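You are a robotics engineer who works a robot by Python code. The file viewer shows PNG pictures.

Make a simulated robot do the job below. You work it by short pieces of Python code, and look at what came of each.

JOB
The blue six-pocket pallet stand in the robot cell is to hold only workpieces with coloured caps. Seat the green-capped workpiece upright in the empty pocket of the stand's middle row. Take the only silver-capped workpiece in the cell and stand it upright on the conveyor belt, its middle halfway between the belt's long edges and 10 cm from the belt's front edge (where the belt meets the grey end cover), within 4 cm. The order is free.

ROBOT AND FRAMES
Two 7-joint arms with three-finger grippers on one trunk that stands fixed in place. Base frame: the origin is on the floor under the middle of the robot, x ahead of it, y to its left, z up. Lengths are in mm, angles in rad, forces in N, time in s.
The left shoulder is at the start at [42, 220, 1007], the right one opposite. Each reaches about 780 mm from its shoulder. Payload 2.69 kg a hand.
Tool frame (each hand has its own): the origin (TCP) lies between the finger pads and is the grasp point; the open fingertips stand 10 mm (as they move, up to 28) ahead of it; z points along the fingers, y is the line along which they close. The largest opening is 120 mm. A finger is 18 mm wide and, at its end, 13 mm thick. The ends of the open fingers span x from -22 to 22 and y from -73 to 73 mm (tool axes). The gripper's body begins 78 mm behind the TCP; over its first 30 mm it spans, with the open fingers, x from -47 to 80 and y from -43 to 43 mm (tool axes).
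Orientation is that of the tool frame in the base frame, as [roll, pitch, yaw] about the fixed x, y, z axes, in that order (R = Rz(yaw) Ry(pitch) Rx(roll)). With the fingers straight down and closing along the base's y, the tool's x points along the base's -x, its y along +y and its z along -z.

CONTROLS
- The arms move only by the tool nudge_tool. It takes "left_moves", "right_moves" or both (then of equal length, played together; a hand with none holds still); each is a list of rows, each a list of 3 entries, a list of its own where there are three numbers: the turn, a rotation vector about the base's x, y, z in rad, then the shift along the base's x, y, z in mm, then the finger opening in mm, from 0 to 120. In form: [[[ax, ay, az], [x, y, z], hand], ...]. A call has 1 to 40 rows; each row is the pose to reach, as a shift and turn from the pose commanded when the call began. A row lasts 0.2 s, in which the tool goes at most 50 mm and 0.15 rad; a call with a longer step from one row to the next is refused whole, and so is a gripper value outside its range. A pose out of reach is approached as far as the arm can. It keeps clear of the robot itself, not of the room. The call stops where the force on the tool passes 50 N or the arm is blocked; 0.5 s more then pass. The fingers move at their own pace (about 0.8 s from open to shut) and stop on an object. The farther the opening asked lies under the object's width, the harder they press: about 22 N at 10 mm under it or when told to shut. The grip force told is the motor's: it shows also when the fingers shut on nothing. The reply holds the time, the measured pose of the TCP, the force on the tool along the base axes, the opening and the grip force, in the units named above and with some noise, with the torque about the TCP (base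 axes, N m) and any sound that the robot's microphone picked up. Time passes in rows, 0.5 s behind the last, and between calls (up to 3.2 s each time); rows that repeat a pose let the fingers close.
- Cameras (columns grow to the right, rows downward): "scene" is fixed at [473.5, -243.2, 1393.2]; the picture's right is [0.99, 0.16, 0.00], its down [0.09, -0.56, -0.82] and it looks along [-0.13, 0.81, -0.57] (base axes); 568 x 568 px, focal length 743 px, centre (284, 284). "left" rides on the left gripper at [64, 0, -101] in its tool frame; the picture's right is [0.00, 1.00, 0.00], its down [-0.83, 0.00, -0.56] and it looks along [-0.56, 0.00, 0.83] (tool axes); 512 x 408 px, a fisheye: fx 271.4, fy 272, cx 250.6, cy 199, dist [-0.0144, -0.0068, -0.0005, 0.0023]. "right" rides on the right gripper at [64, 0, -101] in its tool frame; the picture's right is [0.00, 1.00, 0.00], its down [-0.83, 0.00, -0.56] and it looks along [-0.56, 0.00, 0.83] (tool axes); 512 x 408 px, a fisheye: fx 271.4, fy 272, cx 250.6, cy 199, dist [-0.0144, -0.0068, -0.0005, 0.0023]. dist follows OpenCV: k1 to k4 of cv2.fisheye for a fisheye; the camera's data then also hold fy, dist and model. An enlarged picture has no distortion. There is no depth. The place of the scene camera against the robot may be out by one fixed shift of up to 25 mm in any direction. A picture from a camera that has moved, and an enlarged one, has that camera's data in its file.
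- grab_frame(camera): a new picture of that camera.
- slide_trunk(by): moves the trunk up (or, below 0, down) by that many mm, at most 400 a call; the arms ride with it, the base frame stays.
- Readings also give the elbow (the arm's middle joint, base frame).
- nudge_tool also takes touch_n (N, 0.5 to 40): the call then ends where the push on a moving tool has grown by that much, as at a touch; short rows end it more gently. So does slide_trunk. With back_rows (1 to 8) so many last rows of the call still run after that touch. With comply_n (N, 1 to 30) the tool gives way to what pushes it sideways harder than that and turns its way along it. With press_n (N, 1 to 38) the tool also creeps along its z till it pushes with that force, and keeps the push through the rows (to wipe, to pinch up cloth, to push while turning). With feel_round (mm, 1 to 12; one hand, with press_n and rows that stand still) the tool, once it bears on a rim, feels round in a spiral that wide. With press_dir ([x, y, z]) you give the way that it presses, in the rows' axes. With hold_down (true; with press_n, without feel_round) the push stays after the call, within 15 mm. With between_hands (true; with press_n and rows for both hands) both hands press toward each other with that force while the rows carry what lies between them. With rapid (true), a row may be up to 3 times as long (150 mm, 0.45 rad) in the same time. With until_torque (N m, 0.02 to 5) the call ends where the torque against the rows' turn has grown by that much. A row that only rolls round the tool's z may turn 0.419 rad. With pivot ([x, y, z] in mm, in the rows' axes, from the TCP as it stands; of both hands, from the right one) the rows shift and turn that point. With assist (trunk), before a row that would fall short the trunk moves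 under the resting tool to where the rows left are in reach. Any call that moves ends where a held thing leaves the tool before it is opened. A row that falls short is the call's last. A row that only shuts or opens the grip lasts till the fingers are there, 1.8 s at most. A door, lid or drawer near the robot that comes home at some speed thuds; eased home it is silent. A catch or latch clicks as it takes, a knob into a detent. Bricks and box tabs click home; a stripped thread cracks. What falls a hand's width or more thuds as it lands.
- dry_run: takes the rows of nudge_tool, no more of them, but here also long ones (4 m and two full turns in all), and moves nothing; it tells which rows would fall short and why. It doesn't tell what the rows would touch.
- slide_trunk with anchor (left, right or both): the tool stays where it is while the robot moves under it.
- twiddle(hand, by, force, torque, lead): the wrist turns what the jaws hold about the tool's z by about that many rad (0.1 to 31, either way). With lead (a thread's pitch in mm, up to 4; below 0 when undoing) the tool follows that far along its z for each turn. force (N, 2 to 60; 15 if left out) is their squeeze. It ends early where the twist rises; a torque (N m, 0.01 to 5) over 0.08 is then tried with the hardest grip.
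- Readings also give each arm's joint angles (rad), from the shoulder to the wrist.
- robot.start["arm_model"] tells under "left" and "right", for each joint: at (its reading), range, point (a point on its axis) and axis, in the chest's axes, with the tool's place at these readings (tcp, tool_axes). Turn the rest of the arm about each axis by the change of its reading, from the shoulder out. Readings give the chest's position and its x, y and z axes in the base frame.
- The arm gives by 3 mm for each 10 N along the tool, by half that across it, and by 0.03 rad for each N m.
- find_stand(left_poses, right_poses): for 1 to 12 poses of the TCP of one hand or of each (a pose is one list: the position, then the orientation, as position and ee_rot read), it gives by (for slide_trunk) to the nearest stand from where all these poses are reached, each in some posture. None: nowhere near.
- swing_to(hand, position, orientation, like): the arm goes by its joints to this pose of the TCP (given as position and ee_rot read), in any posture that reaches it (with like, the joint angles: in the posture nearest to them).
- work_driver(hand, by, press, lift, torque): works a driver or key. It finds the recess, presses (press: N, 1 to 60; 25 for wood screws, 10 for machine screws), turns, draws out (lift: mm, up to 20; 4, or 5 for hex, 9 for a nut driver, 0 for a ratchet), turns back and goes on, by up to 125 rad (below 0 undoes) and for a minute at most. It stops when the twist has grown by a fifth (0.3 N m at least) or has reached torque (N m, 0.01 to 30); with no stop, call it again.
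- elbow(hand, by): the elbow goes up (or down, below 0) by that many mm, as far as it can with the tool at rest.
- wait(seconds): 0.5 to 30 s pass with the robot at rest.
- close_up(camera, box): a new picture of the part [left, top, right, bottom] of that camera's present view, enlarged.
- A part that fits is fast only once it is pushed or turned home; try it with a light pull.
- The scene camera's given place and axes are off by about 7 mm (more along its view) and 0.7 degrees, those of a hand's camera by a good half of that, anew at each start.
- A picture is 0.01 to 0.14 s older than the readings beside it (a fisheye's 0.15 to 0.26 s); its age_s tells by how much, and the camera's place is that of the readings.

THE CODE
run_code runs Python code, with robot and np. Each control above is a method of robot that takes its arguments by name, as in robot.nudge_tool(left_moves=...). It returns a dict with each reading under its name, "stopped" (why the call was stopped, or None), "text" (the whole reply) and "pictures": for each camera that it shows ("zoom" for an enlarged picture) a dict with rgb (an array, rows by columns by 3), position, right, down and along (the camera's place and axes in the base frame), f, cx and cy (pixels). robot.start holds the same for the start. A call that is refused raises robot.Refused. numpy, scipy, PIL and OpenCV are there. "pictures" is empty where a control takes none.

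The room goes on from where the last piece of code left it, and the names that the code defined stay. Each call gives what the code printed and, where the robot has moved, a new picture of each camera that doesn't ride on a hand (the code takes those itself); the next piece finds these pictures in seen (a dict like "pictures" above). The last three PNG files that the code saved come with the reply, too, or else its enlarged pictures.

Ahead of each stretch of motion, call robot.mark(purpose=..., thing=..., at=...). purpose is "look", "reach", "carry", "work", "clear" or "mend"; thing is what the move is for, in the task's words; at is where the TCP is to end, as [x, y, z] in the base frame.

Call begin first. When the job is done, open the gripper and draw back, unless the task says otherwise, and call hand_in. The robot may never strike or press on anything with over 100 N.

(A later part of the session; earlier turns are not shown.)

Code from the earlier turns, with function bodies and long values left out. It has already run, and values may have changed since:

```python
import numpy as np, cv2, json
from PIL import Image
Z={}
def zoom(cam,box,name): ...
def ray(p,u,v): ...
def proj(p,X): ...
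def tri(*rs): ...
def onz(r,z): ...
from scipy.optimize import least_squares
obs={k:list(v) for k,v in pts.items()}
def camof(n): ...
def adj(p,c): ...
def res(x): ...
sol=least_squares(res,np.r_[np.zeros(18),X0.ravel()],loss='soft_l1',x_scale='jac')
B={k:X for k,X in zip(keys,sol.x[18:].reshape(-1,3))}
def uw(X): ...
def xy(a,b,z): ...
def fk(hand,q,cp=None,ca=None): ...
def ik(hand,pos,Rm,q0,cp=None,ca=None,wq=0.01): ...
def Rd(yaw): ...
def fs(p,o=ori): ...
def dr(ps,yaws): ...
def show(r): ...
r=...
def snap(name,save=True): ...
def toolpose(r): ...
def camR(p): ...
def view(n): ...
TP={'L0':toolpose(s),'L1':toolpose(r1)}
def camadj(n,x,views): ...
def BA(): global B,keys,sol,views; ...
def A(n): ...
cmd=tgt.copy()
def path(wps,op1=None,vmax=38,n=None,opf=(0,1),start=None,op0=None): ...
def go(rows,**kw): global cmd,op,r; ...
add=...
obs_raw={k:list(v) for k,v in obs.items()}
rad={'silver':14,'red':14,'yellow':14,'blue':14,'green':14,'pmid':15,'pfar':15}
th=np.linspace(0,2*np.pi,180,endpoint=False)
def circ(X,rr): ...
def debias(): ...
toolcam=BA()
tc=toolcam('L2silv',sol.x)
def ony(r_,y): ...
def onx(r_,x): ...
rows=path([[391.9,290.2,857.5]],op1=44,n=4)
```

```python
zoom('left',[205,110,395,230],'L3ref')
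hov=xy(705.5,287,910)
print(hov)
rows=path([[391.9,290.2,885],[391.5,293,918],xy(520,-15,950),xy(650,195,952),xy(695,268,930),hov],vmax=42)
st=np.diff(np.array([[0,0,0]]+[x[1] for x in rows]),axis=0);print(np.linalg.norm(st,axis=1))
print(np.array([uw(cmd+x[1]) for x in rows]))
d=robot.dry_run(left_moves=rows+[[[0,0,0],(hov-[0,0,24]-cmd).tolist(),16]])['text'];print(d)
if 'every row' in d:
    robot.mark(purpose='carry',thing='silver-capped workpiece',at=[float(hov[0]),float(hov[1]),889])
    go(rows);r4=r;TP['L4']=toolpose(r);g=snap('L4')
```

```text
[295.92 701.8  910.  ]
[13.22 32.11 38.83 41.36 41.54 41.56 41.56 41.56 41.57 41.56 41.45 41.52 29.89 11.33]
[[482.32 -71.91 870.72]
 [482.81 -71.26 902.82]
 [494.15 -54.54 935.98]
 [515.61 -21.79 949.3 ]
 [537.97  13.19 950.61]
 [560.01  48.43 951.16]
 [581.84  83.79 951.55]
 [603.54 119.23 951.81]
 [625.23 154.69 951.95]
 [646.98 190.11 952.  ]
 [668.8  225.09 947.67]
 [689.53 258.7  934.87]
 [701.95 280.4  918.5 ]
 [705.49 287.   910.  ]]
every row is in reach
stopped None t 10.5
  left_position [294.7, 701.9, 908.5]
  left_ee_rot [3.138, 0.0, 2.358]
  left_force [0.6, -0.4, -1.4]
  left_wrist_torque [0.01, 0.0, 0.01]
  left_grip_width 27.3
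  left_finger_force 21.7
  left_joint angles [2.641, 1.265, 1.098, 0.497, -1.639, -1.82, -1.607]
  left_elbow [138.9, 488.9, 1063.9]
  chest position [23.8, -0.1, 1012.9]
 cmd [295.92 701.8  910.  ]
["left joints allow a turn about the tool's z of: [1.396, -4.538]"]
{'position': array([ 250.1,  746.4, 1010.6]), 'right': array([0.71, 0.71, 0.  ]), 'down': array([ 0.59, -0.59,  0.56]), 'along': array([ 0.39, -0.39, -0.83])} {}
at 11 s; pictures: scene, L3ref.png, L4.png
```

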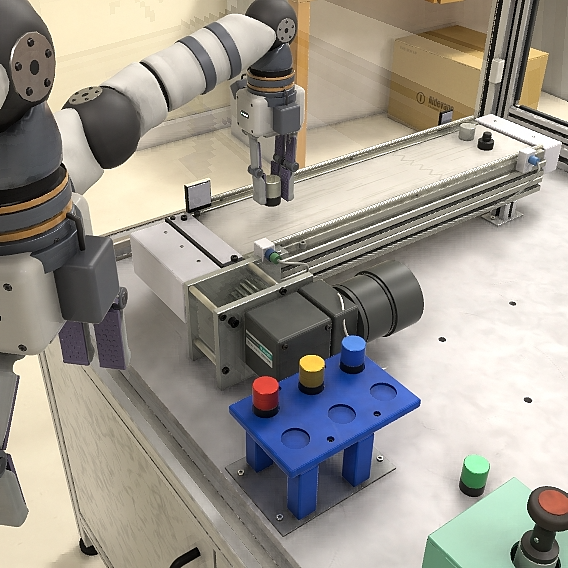

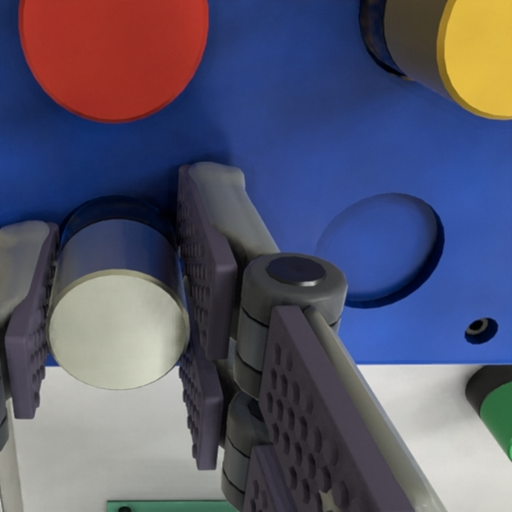

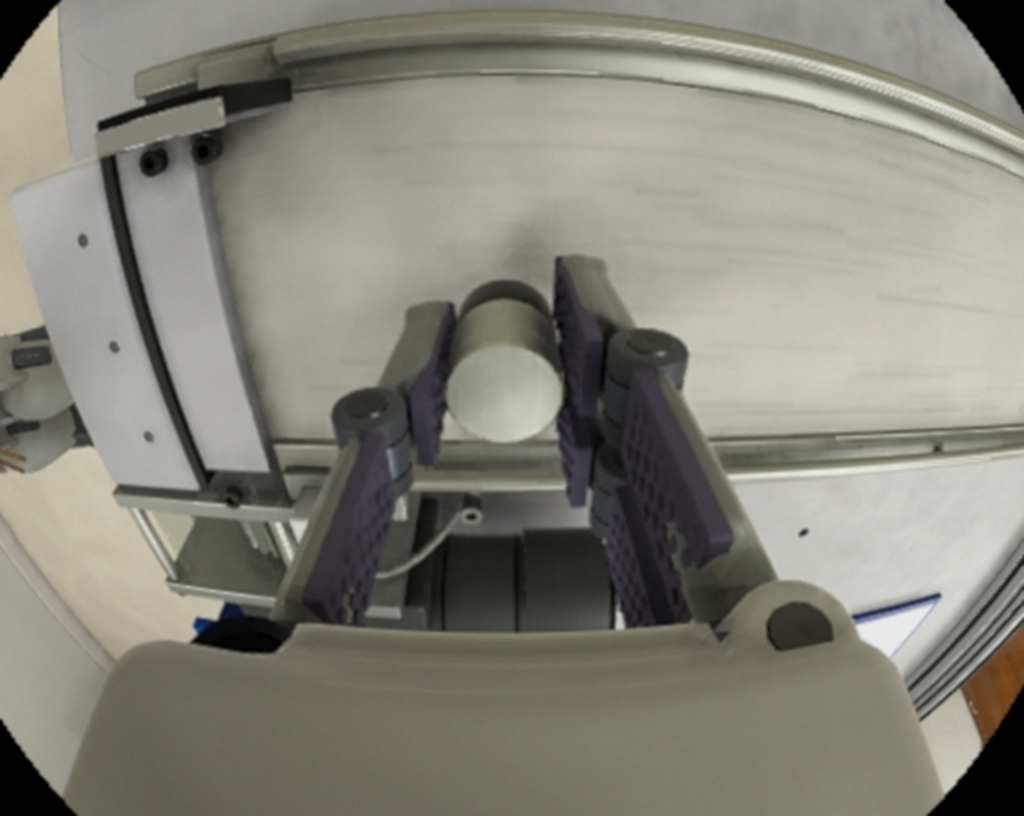

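```python
def M(n):
    Rc=camR(Z[n]);return adj(Z[n],np.r_[Rc@sol.x[12:15],Rc@sol.x[15:18]])
c4=M('L4')
def h(a,b): return ray(c4,(a+.5)/2-.5,(b+.5)/2-.5)
for k,(a,b) in (('cov1',(83,240)),('cov2',(114,347)),('cov3',(149,436)),('covscrL',(152,160)),('covscr3',(204,148))):
    print(k,uw(onz(h(a,b),B[k][2])),uw(B[k]))
for z in(845,848,851,854):
    print(z,'front',[uw(onz(h(*q),z))[:2] for q in((215,200),(240,330),(272,436))])
    print('   left',[uw(onz(h(*q),z))[1].round(1) for q in((400,80),(510,75),(800,110))],' right',[uw(onz(h(*q),z))[1].round(1) for q in((300,440),(440,440),(760,436),(950,428))])
    print('   L0 left',[uw(onz(ray(A('Lbelt'),*q),z))[1].round(1) for q in((297,168),(415,508))],'L0 right',[uw(onz(ray(A('Lbelt2'),*q),z))[1].round(1) for q in((125,245),(298,510))])
    print('   S left',[uw(onz(ray(A('front2'),*q),z))[1].round(1) for q in((150,213),(560,82))])
```

```text
cov1 [550.53 322.08 858.52] [547.57 320.82 858.52]
cov2 [550.42 276.71 858.32] [547.75 275.02 858.32]
cov3 [550.83 232.67 858.  ] [547.79 230.05 858.  ]
covscrL [593.07 344.63 860.77] [589.02 341.33 860.77]
covscr3 [613.62 344.58 860.03] [611.17 342.96 860.03]
845 front [array([606.01, 324.56]), array([605.38, 274.04]), array([606.74, 224.33])]
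   left [np.float64(356.6), np.float64(356.7), np.float64(355.3)]  right [np.float64(222.5), np.float64(223.2), np.float64(223.1), np.float64(223.2)]
   L0 left [np.float64(357.4), np.float64(355.7)] L0 right [np.float64(222.0), np.float64(222.3)]
   S left [np.float64(360.9), np.float64(361.7)]
848 front [array([607.77, 325.09]), array([607.16, 275.47]), array([608.49, 226.65])]
   left [np.float64(356.5), np.float64(356.7), np.float64(355.3)]  right [np.float64(224.8), np.float64(225.5), np.float64(225.4), np.float64(225.5)]
   L0 left [np.float64(355.5), np.float64(353.9)] L0 right [np.float64(221.2), np.float64(221.5)]
   S left [np.float64(356.1), np.float64(356.9)]
851 front [array([609.54, 325.63]), array([608.93, 276.91]), array([610.25, 228.97])]
   left [np.float64(356.5), np.float64(356.6), np.float64(355.3)]  right [np.float64(227.2), np.float64(227.9), np.float64(227.8), np.float64(227.9)]
   L0 left [np.float64(353.7), np.float64(352.0)] L0 right [np.float64(220.5), np.float64(220.7)]
   S left [np.float64(351.3), np.float64(352.1)]
854 front [array([611.3 , 326.16]), array([610.71, 278.34]), array([612.  , 231.28])]
   left [np.float64(356.5), np.float64(356.6), np.float64(355.3)]  right [np.float64(229.5), np.float64(230.2), np.float64(230.1), np.float64(230.2)]
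   L0 left [np.float64(351.8), np.float64(350.1)] L0 right [np.float64(219.7), np.float64(220.0)]
   S left [np.float64(346.5), np.float64(347.3)]
at 11 s; pictures: none, as the robot has not moved
```

```python
t=xy(707,289.5,0)-cmd*[1,1,0]
zs=[905,900,895,891,888.5,886.8,885.4,884.2,883,881.8,880.6,879.4,878.2,877]
rows=[[[0,0,0],[float(t[0]*min(1,(i+1)/3)),float(t[1]*min(1,(i+1)/3)),float(z-cmd[2])],16] for i,z in enumerate(zs)]
print(robot.dry_run(left_moves=rows)['text'])
go(rows,touch_n=3);print(r['text'][:400])
zoom('scene',[230,150,320,240],'S5')
```

```text
every row is in reach
stopped stopped in row 11 (left hand): the force on the tool changed by as much as was asked; the commanded pose now lies on the row's line, as far along as the tool got t 13.2
  left_position [294.4, 704.2, 884.2]
  left_ee_rot [3.136, 0.0, 2.36]
  left_force [0.5, 0.5, 0.4]
  left_wrist_torque [0.02, 0.02, -0.02]
  left_grip_width 27.3
  left_finger_force 22.1
  left_joint angles [2.588, 1.307, 1.086, 0.545, -1.597, -1.763, -1.585]
  left_elbow [135.7, 496.1, 1050.4]
  chest position [23.7, -0.1, 1012.9]
 cmd [294.4 704.2 884.2]
["left joints allow a turn about the tool's z of: [1.396, -4.538]", "stopped in row 11 (left hand): the force on the tool changed by as much as was asked; the commanded pose now lies on the row's line, as far along as the tool got"]
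time_s: 13.2
left_position: [294.4, 704.2, 884.2]
left_ee_rot: [3.136, 0.0, 2.36]
left_force: [0.5, 0.5, 0.4]
left_wrist_torque: [0.02, 0.02, -0.02]
left_grip_width: 27.3
left_finger_force: 22.1
left_joint angles: [2.588, 1.307, 1.086, 0.545, -1.597, -1.763, -1.585]
left_elbow: [135.7, 496.1, 1050.4]
right_position: [276.8, 49.9, 1069.6]
right_ee_rot: [-3.141, -0.001, -3.139]
right_force: [0.3, -0
at 13 s; pictures: scene, S5.png
```

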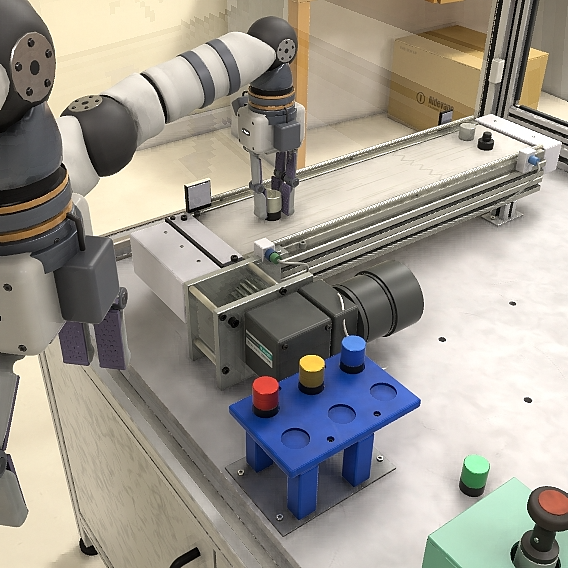

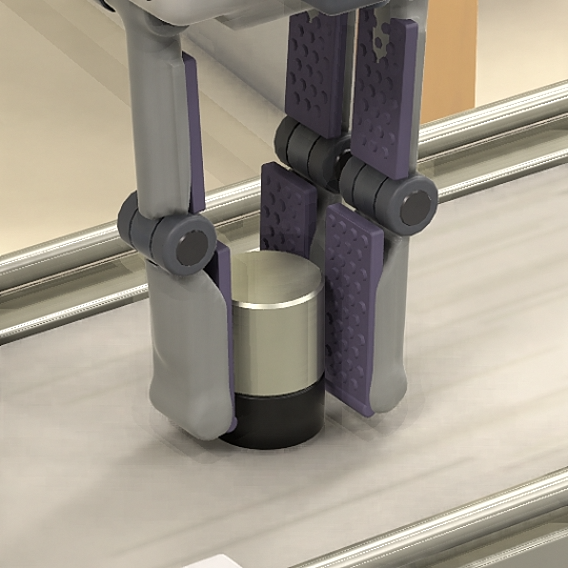

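```python
cmd=xy(707,289.5,884.0)
rel=[[[0,0,0],[0,0,0],56.]]
up=path([xy(706.5,288,905),xy(700,262,930),xy(690,215,942),xy(655,-40,922),xy(650,-150,872),xy(649.5,-179,826)],vmax=42,op0=56,op1=54)
print(np.array([uw(cmd+x[1]) for x in up]))
d=robot.dry_run(left_moves=rel+up+[[[0,0,0],(xy(649.5,-179,775)-cmd).tolist(),54]])['text'];print(d)
if 'every row' in d:
    robot.mark(purpose='clear',thing='silver-capped workpiece',at=cmd.round(1).tolist())
    go(rel)
    if r['left_grip_width']>45:
        robot.mark(purpose='reach',thing='green-capped workpiece',at=[586,332.6,776])
        go(up);r5=r;TP['L5']=toolpose(r);g=snap('L5')
        zoom('left',[185,95,325,235],'L5gr')
```

```text
[[ 706.8   288.91  897.21]
 [ 702.76  273.41  923.32]
 [ 694.22  236.15  939.14]
 [ 686.47  195.53  941.86]
 [ 679.51  154.55  940.72]
 [ 673.14  113.52  938.53]
 [ 667.38   72.45  935.38]
 [ 662.24   31.39  931.31]
 [ 657.79   -9.66  926.31]
 [ 654.17  -50.6   920.05]
 [ 651.94  -90.16  907.61]
 [ 650.62 -127.18  888.82]
 [ 649.78 -158.9   862.28]
 [ 649.52 -174.34  836.34]
 [ 649.5  -179.    826.  ]]
every row is in reach
stopped None t 13.9
  left_position [294.4, 704.2, 884.2]
  left_ee_rot [3.137, 0.001, 2.358]
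  left_force [-0.4, -0.1, -0.1]
  left_wrist_torque [-0.04, -0.02, -0.02]
  left_grip_width 56.3
  left_finger_force 0.0
  left_joint angles [2.588, 1.307, 1.086, 0.546, -1.597, -1.763, -1.585]
  left_elbow [135.7, 496.1, 1050.4]
  chest position [23.8, -0.1, 1012.9]
 cmd [295.22 704.63 884.  ]
["left joints allow a turn about the tool's z of: [1.396, -4.538]"]
stopped None t 17.3
  left_position [586.8, 332.0, 825.4]
  left_ee_rot [-3.141, 0.003, 2.36]
  left_force [0.3, -0.7, -0.3]
  left_wrist_torque [0.02, -0.01, 0.01]
  left_grip_width 54.5
  left_finger_force 0.0
  left_joint angles [2.107, 0.428, 1.237, 0.492, -1.265, -1.564, -0.742]
  left_elbow [318.2, 316.5, 1039.5]
  chest position [24.0, -0.6, 1015.6]
 cmd [585.84 332.69 826.  ]
["left joints allow a turn about the tool's z of: [2.269, -3.665]"]
{'position': array([541.6, 377.2, 928.6]), 'right': array([0.71, 0.71, 0.  ]), 'down': array([ 0.59, -0.59,  0.56]), 'along': array([ 0.39, -0.39, -0.83])} {}
at 17 s; pictures: scene, L5.png, L5gr.png
```

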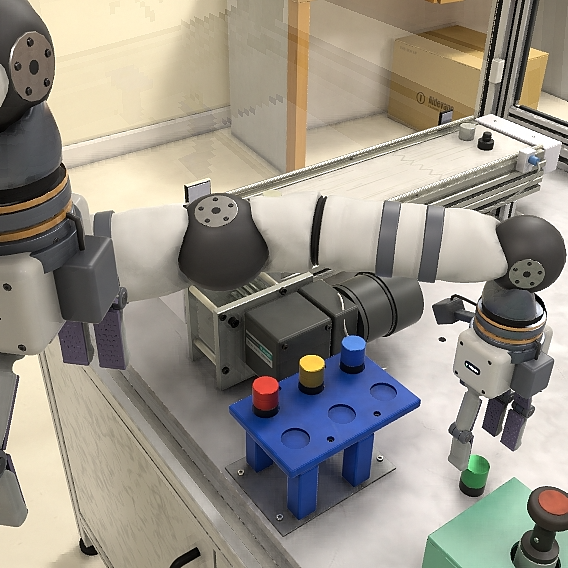

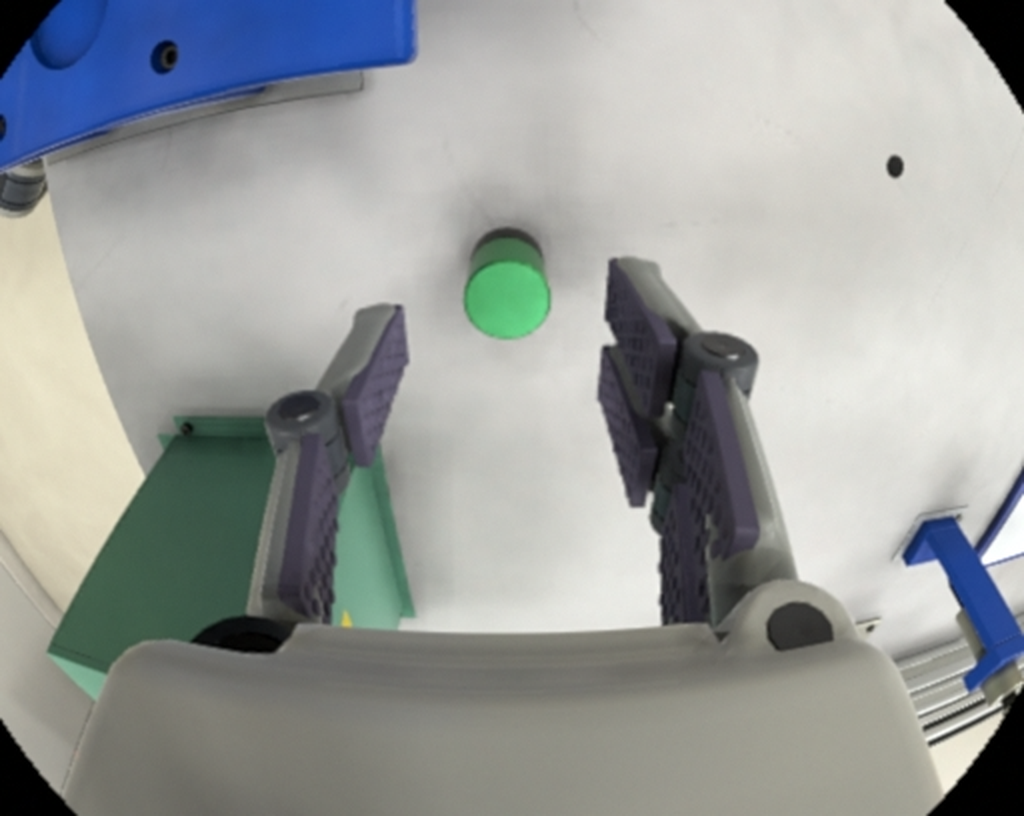

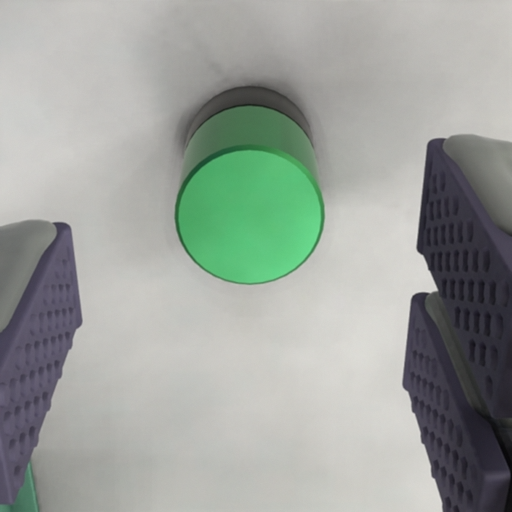

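```python
tc=toolcam('L5gr',sol.x)
def fitcirc(cam,bb,rr=14,guess=(0,0,50),up=False):
    def f(X):
        pp=np.array([proj(cam,q) for q in circ(X,rr)]);return np.r_[pp.min(0),pp.max(0)]-bb
    so=least_squares(f,np.array(guess,float));return so.x,so.fun
print('green in tool',fitcirc(tc,[175.3,146.5,325,284]))
print('silver ref',fitcirc(toolcam('L2silv',sol.x),[163.8,152.5,317.6,294]))
print('green at fixed z',onz(ray(tc,250.2,216.5),825.7-775.3))
print('world',uw(onz(ray(M('L5gr'),250.2,216.5),775.3)),uw(B['green']),uw(TP['L5'][0]),uw(cmd))
print('silver held',fitcirc(toolcam('L3ref',sol.x),[48,269.5,190,389],guess=(0,0,0)))
```

```text
green in tool (array([-2.72,  0.93, 55.88]), array([ 0.56, -0.57, -0.56,  0.62]))
silver ref (array([-1.87, -0.82, 50.24]), array([ 0.33, -0.34, -0.33,  0.37]))
green at fixed z [ 0.02  0.93 50.4 ]
world [ 650.7  -180.16  775.3 ] [ 649.51 -179.08  775.35] [ 649.69 -180.17  825.4 ] [ 649.5 -179.   826. ]
silver held (array([-2.43,  0.22,  0.8 ]), array([-0.11,  0.13,  0.11, -0.14]))
at 17 s; pictures: none, as the robot has not moved
```

```python
obs_raw['green'].append(('L5gr',250.2,215.2))
obs_raw['silver'].append(('L3ref',119,329.3))
obs['scr2'].append(('L3ref',481.5,330.5))
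obs['scr2'].append(('L5',(165+.5)/2-.5,(57+.5)/2-.5))
for k,(a,b) in (('cov1',(83,240)),('cov2',(114,347)),('cov3',(149,436)),('covscrL',(152,160)),('covscr3',(204,148))):
    obs[k].append(('L4',(a+.5)/2-.5,(b+.5)/2-.5))
debias();toolcam=BA()
for n in ('L2silv','L3ref','L5gr'):
    v=view(n);print(v,TP[v][1].T@(Z[n]['position']-TP[v][0]))
```

```text
S [-11.22 -10.4   -6.43] [ 0.57 -0.59 -0.11] mount [ 0.72 -1.17 -3.97] [ 0.14 -0.65  0.13] fing [59.64 10.09  9.12]
views [[-0.73  0.18 -0.04  0.1   0.1   0.04]
 [ 0.44 -0.22 -0.15 -0.11  0.17  0.03]
 [ 0.3   0.37  0.05  0.02 -0.13 -0.03]
 [ 0.11 -1.66  0.27 -0.06 -0.05 -0.06]
 [ 0.09 -0.   -0.03  0.   -0.01  0.  ]
 [-0.38  0.41 -0.03  0.05  0.05 -0.01]]
fingres [ 0.08  0.23 -1.23  0.41  0.84 -0.5  -0.7  -1.74 -0.66  0.42 -1.01  0.86]
silver [393.98 289.12 854.91] [483.02 -74.14 854.91] sd [0.73 0.78 1.86] res 0.5
red [355.6  327.62 855.12] [483.11 -19.78 855.12] sd [0.71 0.74 1.87] res 0.6
yellow [399.56 371.55 855.12] [545.25 -19.81 855.12] sd [0.75 0.74 1.92] res 0.7
blue [442.1  414.18 855.14] [605.48 -19.74 855.14] sd [0.82 0.74 1.97] res 0.8
pmid [437.91 333.27 821.47] [545.31 -74.   821.47] sd [0.8  0.81 1.96] res 0.3
pfar [480.44 375.74 821.71] [605.41 -74.04 821.71] sd [0.86 0.77 2.  ] res 0.3
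scr1 [430.16 294.07 821.15] [512.1  -96.23 821.15] sd [0.77 0.81 1.93] res 0.2
scr2 [475.57 339.66 821.36] [576.45 -96.1  821.36] sd [0.82 0.78 1.92] res 0.4
green [588.35 331.78 772.58] [ 650.63 -181.42  772.58] sd [1.04 0.9  2.13] res 0.8
cov1 [160.53 615.4  856.43] [548.67 321.64 856.43] sd [0.92 1.02 1.96] res 0.3
cov2 [193.15 582.91 856.26] [548.76 275.61 856.26] sd [0.86 0.99 1.92] res 0.3
cov3 [225.02 551.11 855.71] [548.81 230.58 855.71] sd [0.82 0.97 1.9 ] res 0.4
covscrL [175.   661.02 857.51] [591.16 343.67 857.51] sd [0.99 1.02 2.02] res 0.7
covscrR [272.06 556.48 863.71] [585.86 201.11 863.71] sd [0.88 1.39 2.1 ] res 0.0
boxA [599.49 224.19 874.89] [ 582.43 -265.38  874.89] sd [1.08 0.97 1.96] res 0.7
boxB [523.89 148.5  874.76] [ 475.45 -265.44  874.76] sd [0.95 1.09 1.92] res 0.5
hole [590.2  253.4  734.04] [ 596.52 -238.16  734.04] sd [1.76 1.17 2.93] res 0.6
joy [608.69 140.14 943.7 ] [ 529.5  -331.31  943.7 ] sd [1.23 1.65 2.18] res 0.0
basescr [330.66 306.39 738.67] [450.46 -17.16 738.67] sd [0.84 1.47 2.47] res 0.0
mscr1 [282.77 440.53 852.08] [511.45 111.55 852.08] sd [0.86 2.22 2.5 ] res 0.0
covscr3 [190.04 676.46 857.81] [612.71 343.95 857.81] sd [0.98 0.96 2.04] res 0.6
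reflTopA [172.54 682.15 898.17] [604.36 360.35 898.17] sd [1.06 1.54 2.23] res 0.6
reflTopB [200.85 710.89 897.39] [644.7  360.65 897.39] sd [1.08 1.7  2.31] res 0.6
scr3 [363.33 360.92 821.46] [512.13  -1.7  821.46] sd [0.75 0.78 2.28] res 0.1
scr4 [408.64 406.23 821.75] [576.2   -1.7  821.75] sd [0.85 0.8  2.21] res 0.5
L2 [  63.27   -1.17 -102.24]
L3 [  65.79    0.86 -101.53]
L5 [  63.61    0.18 -103.39]
at 17 s; pictures: none, as the robot has not moved
```

```python
rows=path([xy(650.4,-179.6,774)],op1=44,n=4)
rows.append([[0,0,0],rows[-1][1],44.]);rows.append([[0,0,0],rows[-1][1],16.])
d=robot.dry_run(left_moves=rows)['text'];print(d)
if 'every row' in d:
    go(rows);r6=r;TP['L6']=toolpose(r);g=snap('L6',save=False)
    zoom('left',[205,110,395,230],'L6ref')
    zoom('scene',[415,400,535,520],'S6')
```

```text
every row is in reach
stopped None t 19.2
  left_position [588.3, 334.2, 773.4]
  left_ee_rot [-3.139, 0.001, 2.358]
  left_force [0.2, -1.0, 0.2]
  left_wrist_torque [0.0, 0.01, -0.01]
  left_grip_width 27.3
  left_finger_force 21.7
  left_joint angles [2.012, 0.419, 1.215, 0.469, -1.246, -1.468, -0.757]
  left_elbow [321.2, 315.4, 1012.0]
  chest position [24.0, -0.5, 1015.6]
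 cmd [586.9 332.9 774. ]
["left joints allow a turn about the tool's z of: [2.269, -3.665]"]
{'position': array([542.6, 380.4, 875.2]), 'right': array([ 0.71,  0.71, -0.  ]), 'down': array([ 0.59, -0.59,  0.56]), 'along': array([ 0.39, -0.39, -0.83])} {}
at 19 s; pictures: scene, L6ref.png, S6.png
```

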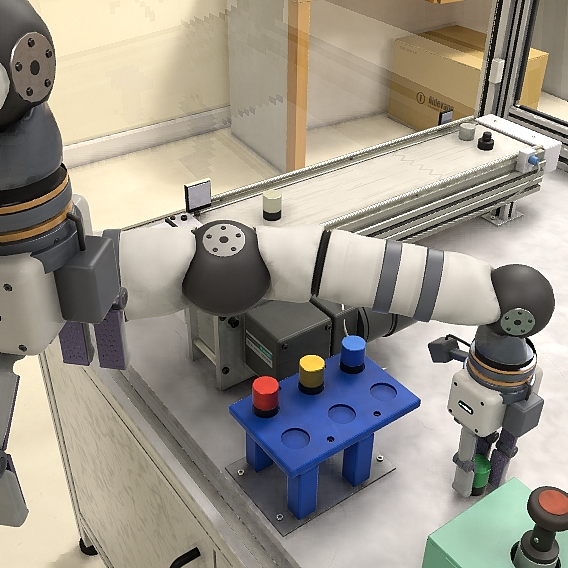

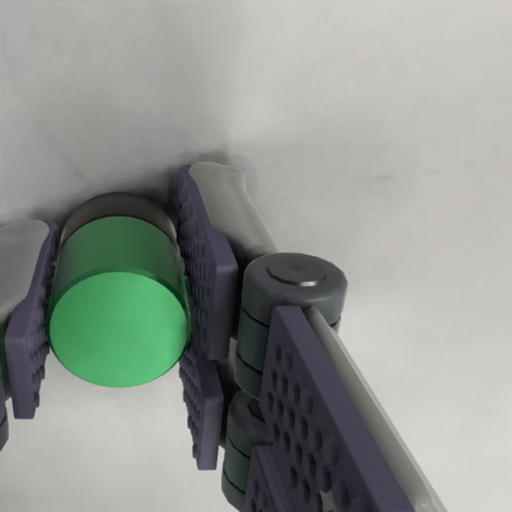

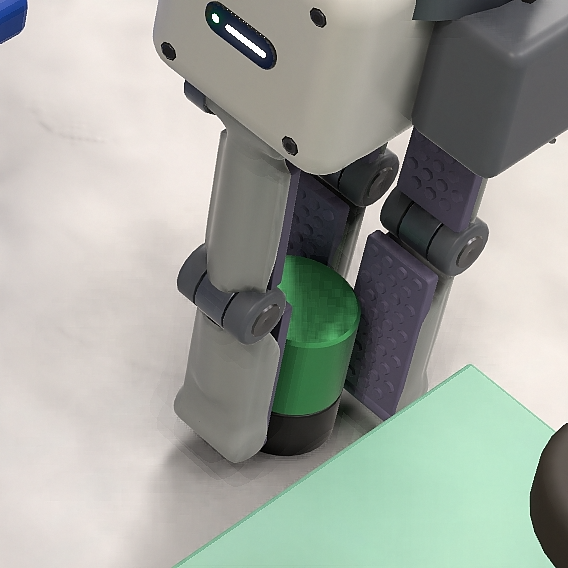

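```python
rows=path([xy(650.4,-179.6,810),xy(644,-172,860),xy(615,-140,890),xy(565,-90,890),xy(544.8,-71.9,872)],vmax=38)
print(np.array([uw(cmd+x[1]) for x in rows]))
d=robot.dry_run(left_moves=rows+[[[0,0,0],(xy(544.8,-71.9,855)-cmd).tolist(),16]])['text'];print(d)
if 'every row' in d:
    robot.mark(purpose='carry',thing='green-capped workpiece',at=xy(544.8,-71.9,858).round(1).tolist())
    go(rows);r7=r;TP['L7']=toolpose(r);g=snap('L7')
    zoom('left',[200,110,310,230],'L7z')
    zoom('scene',[300,365,385,450],'S7')
```

```text
[[ 650.4  -179.6   785.04]
 [ 650.39 -179.58  811.84]
 [ 647.08 -175.62  846.05]
 [ 635.89 -162.65  875.44]
 [ 615.03 -140.03  890.  ]
 [ 590.5  -115.5   890.  ]
 [ 565.97  -90.98  890.  ]
 [ 550.02  -76.35  878.52]
 [ 544.8   -71.9   872.  ]]
every row is in reach
stopped None t 21.5
  left_position [436.1, 334.8, 870.5]
  left_ee_rot [-3.14, 0.003, 2.361]
  left_force [0.0, 0.8, -0.1]
  left_wrist_torque [-0.03, 0.01, 0.0]
  left_grip_width 27.3
  left_finger_force 22.5
  left_joint angles [2.512, 1.037, 1.131, 1.672, -1.3, -1.581, -0.204]
  left_elbow [197.7, 456.9, 1078.5]
  chest position [25.5, 0.3, 1010.0]
 cmd [436.08 334.39 872.  ]
["left joints allow a turn about the tool's z of: [2.793, -3.316]"]
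{'position': array([390.3, 379.6, 972.7]), 'right': array([ 0.71,  0.71, -0.  ]), 'down': array([ 0.59, -0.59,  0.56]), 'along': array([ 0.39, -0.4 , -0.83])} {}
at 21 s; pictures: scene, L7.png, L7z.png, S7.png
```

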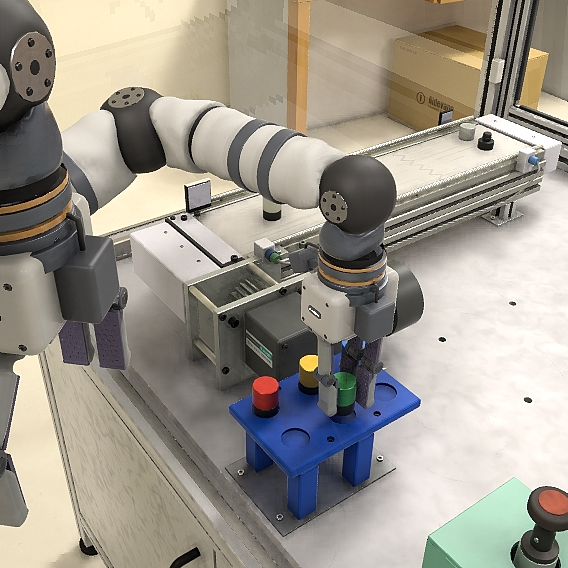

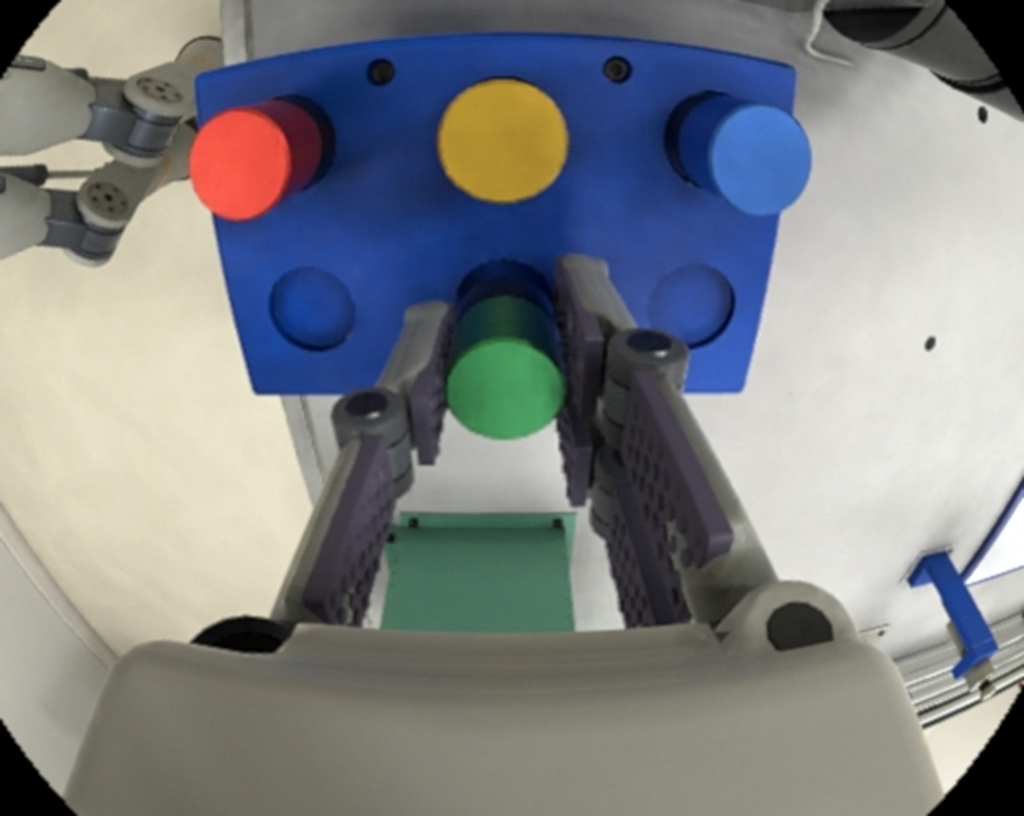

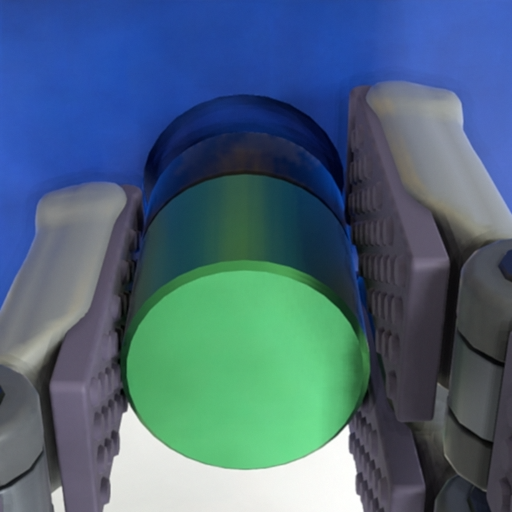

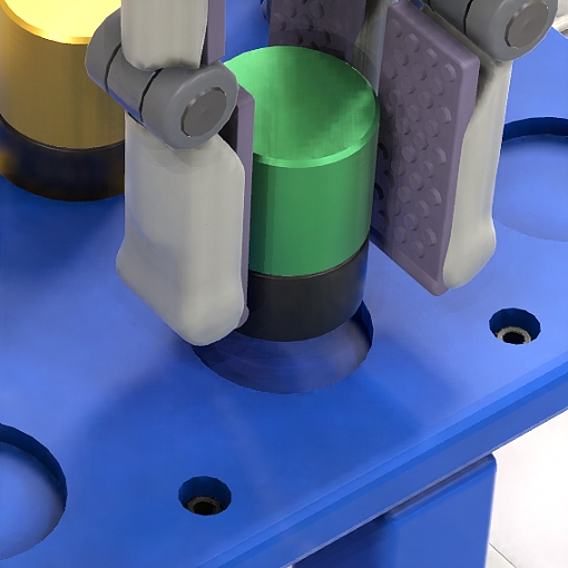

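```python
for n in('L7z','S7'):
    im=Z[n]['rgb'].astype(float);im=(255*(im/255)**0.6).astype(np.uint8)
    bx=(120,70,370,260) if n=='L7z' else (175,230,395,410)
    I=Image.fromarray(im).crop(bx);I.resize((I.width*4,I.height*4),Image.BICUBIC).save(n+'_c.png')
```

```text
at 21 s; pictures: L7z_c.png, S7_c.png
```

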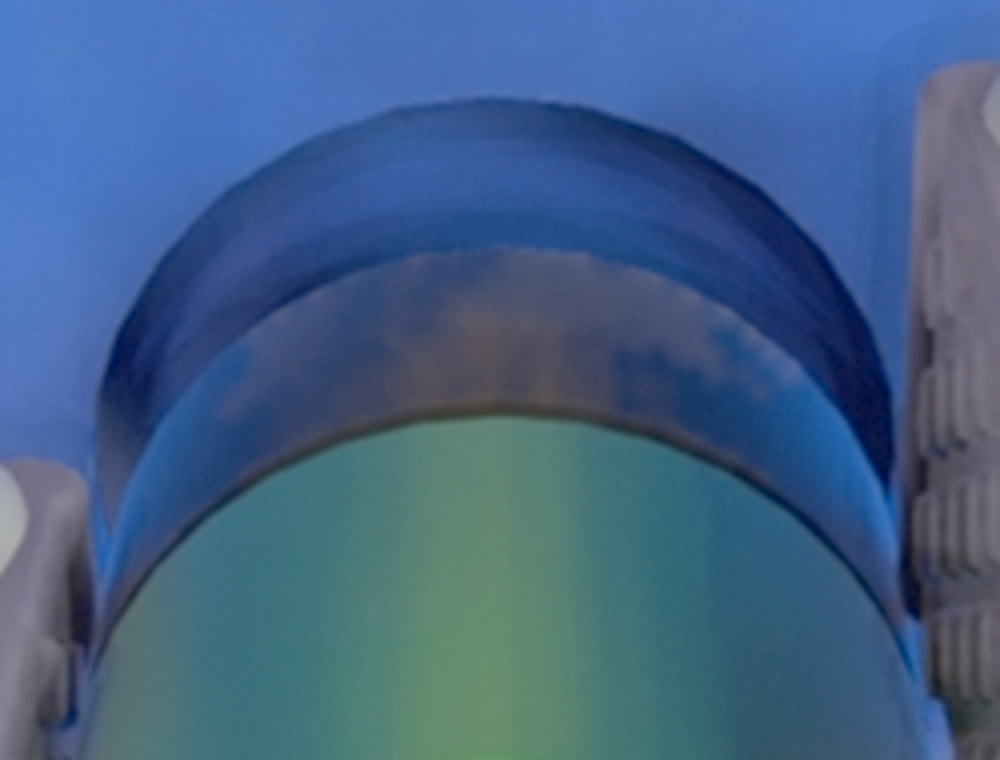

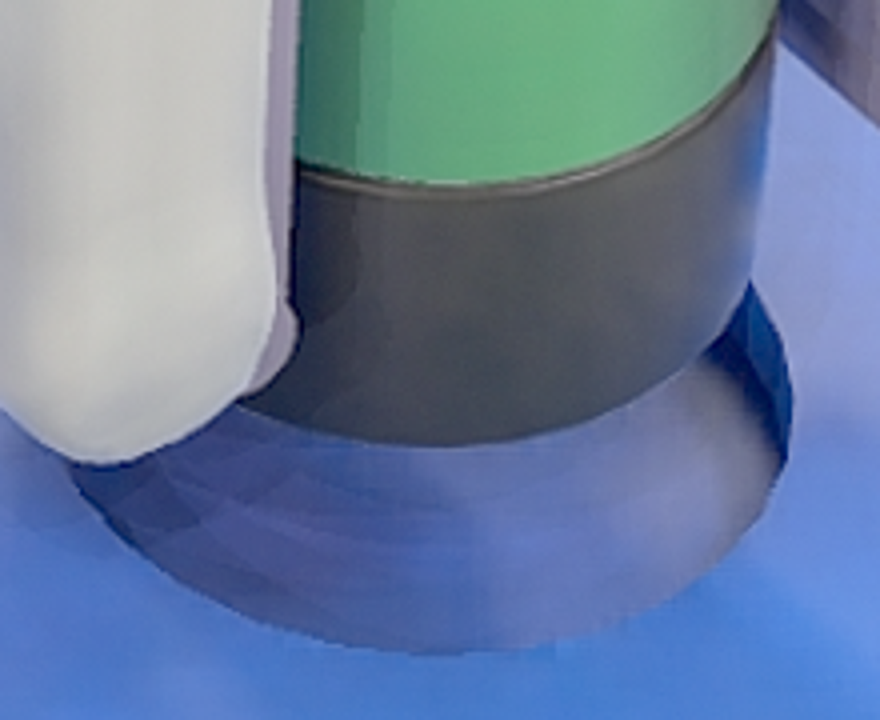

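```python
def cr(ps,o): return [(o[0]+(a+.5)/4-.5,o[1]+(b+.5)/4-.5) for a,b in ps]
pk={'L7z':cr([(97,420),(125,315),(200,215),(300,143),(400,106),(490,97),(580,106),(680,143),(770,200),(850,300),(892,420)],(120,70)),
    'S7':cr([(72,470),(130,545),(230,612),(330,645),(430,655),(550,642),(660,600),(750,530),(792,430),(780,340),(752,285)],(175,230))}
pb={'L7z':cr([(125,495),(170,410),(240,335),(330,281),(420,253),(505,246),(600,260),(700,295),(790,360),(860,450)],(120,70)),
    'S7':cr([(240,404),(330,435),(440,447),(540,433),(640,398),(710,348),(745,298)],(175,230))}
cams={'L7z':M('L7z'),'S7':A('S7')}
def fc(ps,rr,g):
    def f(x):
        return np.array([np.linalg.norm((onz(ray(cams[n],*q),x[2])-x[:3])[:2])-(x[3] if rr is None else rr) for n in ps for q in ps[n]])
    so=least_squares(f,np.r_[g,15] if rr is None else g);return so.x,so.fun
Q,e1=fc(pk,None,B['pmid']);Pb,e2=fc(pb,None,B['pmid']+[0,0,10])
print(Q,uw(Q[:3]),np.abs(e1).max());print(Pb,uw(Pb[:3]),np.abs(e2).max())
for n in cams:
    for nm,ps,z in(('pocket',pk,Q[2]),('piece',pb,Pb[2])):
        Pz=np.array([onz(ray(cams[n],*q),z) for q in ps[n]])
        so=least_squares(lambda x:np.linalg.norm(Pz[:,:2]-x[:2],axis=1)-x[2],[*Q[:2],15]);print(n,nm,uw(np.r_[so.x[:2],z]),so.x[2])
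```

```text
[437.08 332.75 822.33  15.74] [544.36 -73.77 822.33] 1.2687646579996787
[436.99 332.71 832.26  14.35] [544.26 -73.74 832.26] 0.18856261193457335
L7z pocket [543.82 -72.56 822.33] 14.954795181744316
L7z piece [544.18 -73.4  832.26] 14.089284225038941
S7 pocket [544.57 -74.87 822.33] 15.110888999236149
S7 piece [544.29 -74.03 832.26] 14.129085275923355
at 21 s; pictures: none, as the robot has not moved
```

```python
t=xy(-0.2,0.3,0)
dz=[-3,-6,-8.3,-10,-11.5,-13,-14.2,-15.4,-16.6,-17.8,-19,-20.2,-21.4]
rows=[[[0,0,0],[float(t[0]),float(t[1]),z],16] for z in dz]
c0=cmd.copy()
go(rows,touch_n=4)
g=snap('L8',save=False);zoom('left',[200,110,310,230],'L8z');zoom('scene',[300,365,385,450],'S8')
```

```text
stopped stopped in row 7 (left hand): the force on the tool changed by as much as was asked; the commanded pose now lies on the row's line, as far along as the tool got t 23.3
  left_position [435.3, 335.5, 860.3]
  left_ee_rot [-3.141, 0.003, 2.358]
  left_force [0.5, -0.1, 0.0]
  left_wrist_torque [0.0, -0.02, 0.01]
  left_grip_width 27.3
  left_finger_force 21.9
  left_joint angles [2.499, 1.044, 1.119, 1.682, -1.312, -1.557, -0.206]
  left_elbow [195.4, 457.7, 1076.5]
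  chest position [25.5, 0.2, 1010.0]
 cmd [435.3 335.5 860.3]
["left joints allow a turn about the tool's z of: [2.793, -3.316]", "stopped in row 7 (left hand): the force on the tool changed by as much as was asked; the commanded pose now lies on the row's line, as far along as the tool got"]
{'position': array([389.6, 381.4, 961.2]), 'right': array([ 0.71,  0.7 , -0.  ]), 'down': array([ 0.59, -0.59,  0.56]), 'along': array([ 0.39, -0.4 , -0.83])} {}
at 23 s; pictures: scene, L8z.png, S8.png
```

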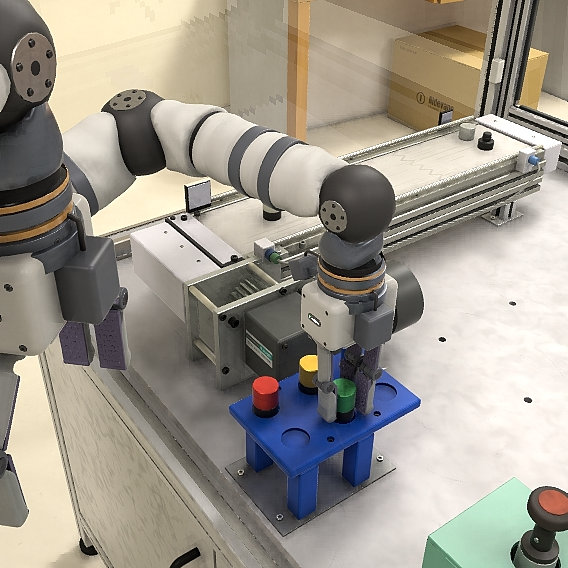

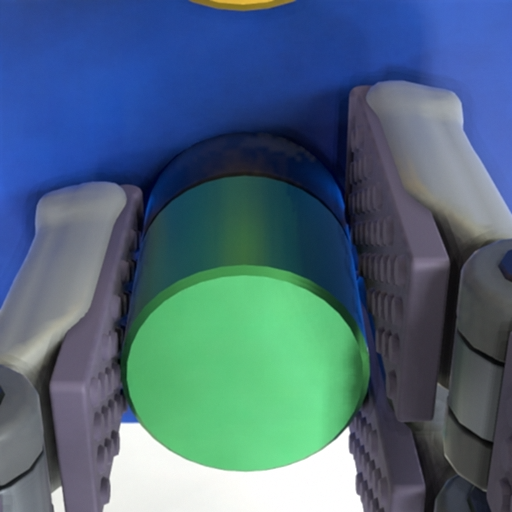

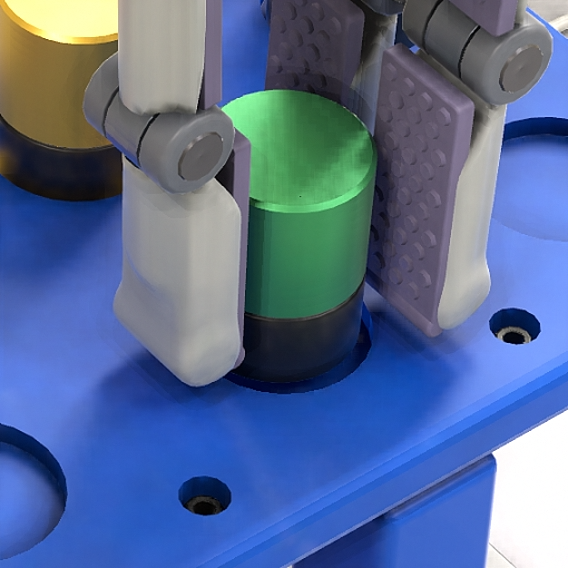

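```python
for n in('L8z','S8'):
    im=Z[n]['rgb'].astype(float);im=(255*(im/255)**0.55).astype(np.uint8)
    bx=(120,70,370,260) if n=='L8z' else (175,230,395,410)
    I=Image.fromarray(im).crop(bx);I.resize((I.width*4,I.height*4),Image.BICUBIC).save(n+'_c.png')
```

```text
at 23 s; pictures: L8z_c.png, S8_c.png
```

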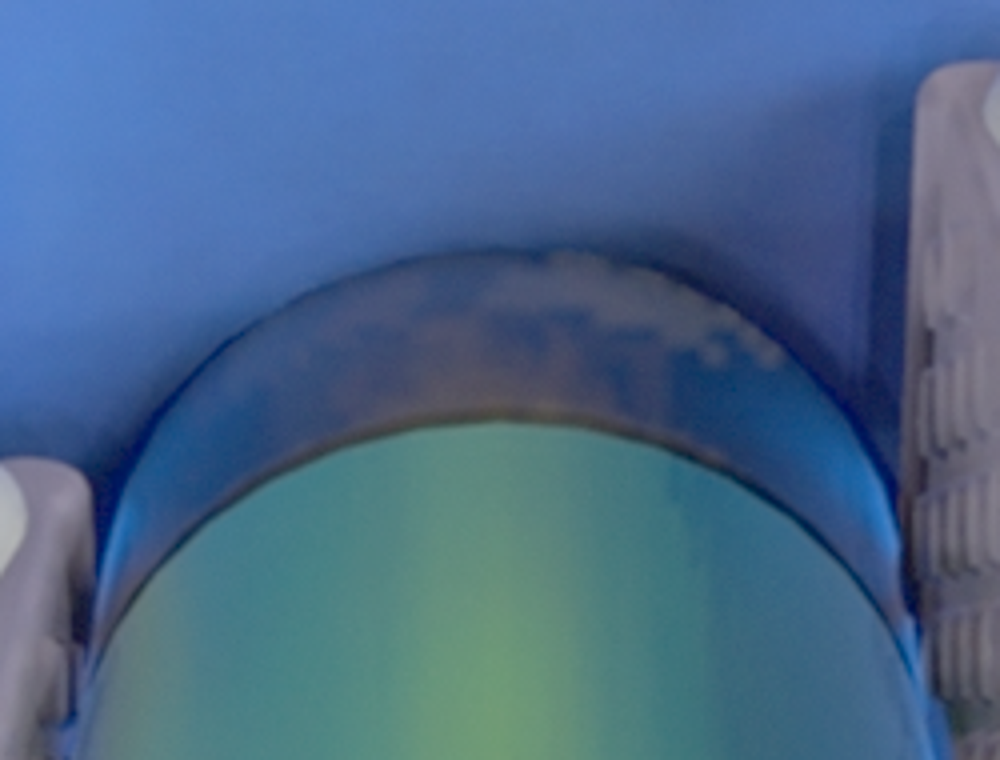

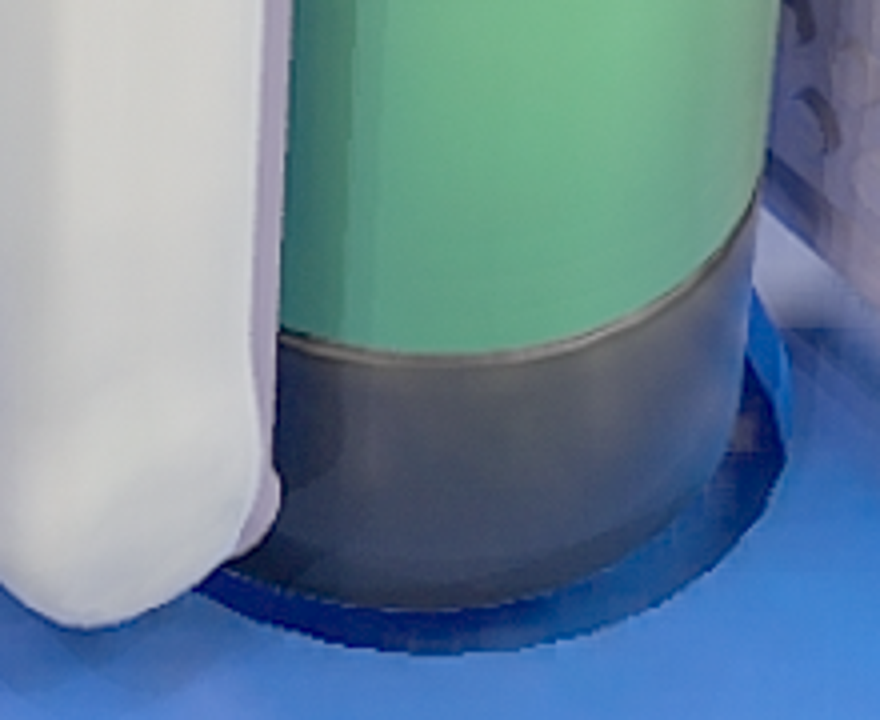

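```python
def c2(cam,ps,z,rr):
    Pz=np.array([onz(ray(cam,*q),z) for q in ps])
    so=least_squares(lambda x:np.linalg.norm(Pz[:,:2]-x[:2],axis=1)-rr,Q[:2]);return uw(np.r_[so.x,z]),np.abs(so.fun).max()
pb8=cr([(215,566),(290,592),(360,606),(430,610),(520,599),(600,572),(680,522),(730,460)],(175,230))
for z in(822.3,822.8):
    print('scene piece',c2(A('S8'),pb8,z,14.05))
print('scene pocket',c2(A('S8'),pk['S7'],822.3,15.05))
ph8=cr([(122,500),(170,410),(240,335),(330,283),(420,255),(505,248),(600,260),(700,295),(790,360),(860,450)],(120,70))
print('hand piece',c2(M('L8z'),ph8,822.3,14.05),'hand pocket',c2(M('L7z'),pk['L7z'],822.3,15.05))
```

```text
scene piece (array([544.83, -73.28, 822.3 ]), np.float64(0.11356745720885542))
scene piece (array([544.48, -73.65, 822.8 ]), np.float64(0.11009354648177272))
scene pocket (array([544.58, -74.92, 822.3 ]), np.float64(0.18185412468661788))
hand piece (array([545.06, -70.81, 822.3 ]), np.float64(0.04625611311263178)) hand pocket (array([543.82, -72.69, 822.3 ]), np.float64(0.14474281385471066))
at 23 s; pictures: none, as the robot has not moved
```

```python
t=xy(-0.3,-1.7,0)
rows=[[[0,0,0],[float(t[0]*.6),float(t[1]*.6),1.2],16],[[0,0,0],[float(t[0]),float(t[1]),1.0],16]]+[[[0,0,0],[float(t[0]),float(t[1]),z],16] for z in(0,-1.2,-2.4,-3.6,-4.7,-5.7,-6.7,-7.7,-8.7,-9.7)]
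robot.mark(purpose='mend',thing='green-capped workpiece',at=(cmd+t+[0,0,-5]).round(1).tolist())
go(rows,touch_n=4)
g=snap('L9',save=False);zoom('left',[200,110,310,230],'L9z');zoom('scene',[300,365,385,450],'S9')
```

```text
stopped stopped in row 10 (left hand): the force on the tool changed by as much as was asked; the commanded pose now lies on the row's line, as far along as the tool got t 25.9
  left_position [435.5, 332.2, 855.7]
  left_ee_rot [-3.14, 0.002, 2.36]
  left_force [0.1, 0.1, 1.3]
  left_wrist_torque [0.01, 0.02, -0.01]
  left_grip_width 27.3
  left_finger_force 21.8
  left_joint angles [2.496, 1.04, 1.112, 1.686, -1.312, -1.545, -0.201]
  left_elbow [197.4, 458.6, 1076.6]
  chest position [25.4, 0.2, 1010.0]
 cmd [435.5 332.2 855.7]
["left joints allow a turn about the tool's z of: [2.793, -3.491]", "stopped in row 10 (left hand): the force on the tool changed by as much as was asked; the commanded pose now lies on the row's line, as far along as the tool got"]
{'position': array([391.5, 377.7, 957.7]), 'right': array([ 0.71,  0.71, -0.  ]), 'down': array([ 0.59, -0.59,  0.56]), 'along': array([ 0.39, -0.4 , -0.83])} {}
at 26 s; pictures: scene, L9z.png, S9.png
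```

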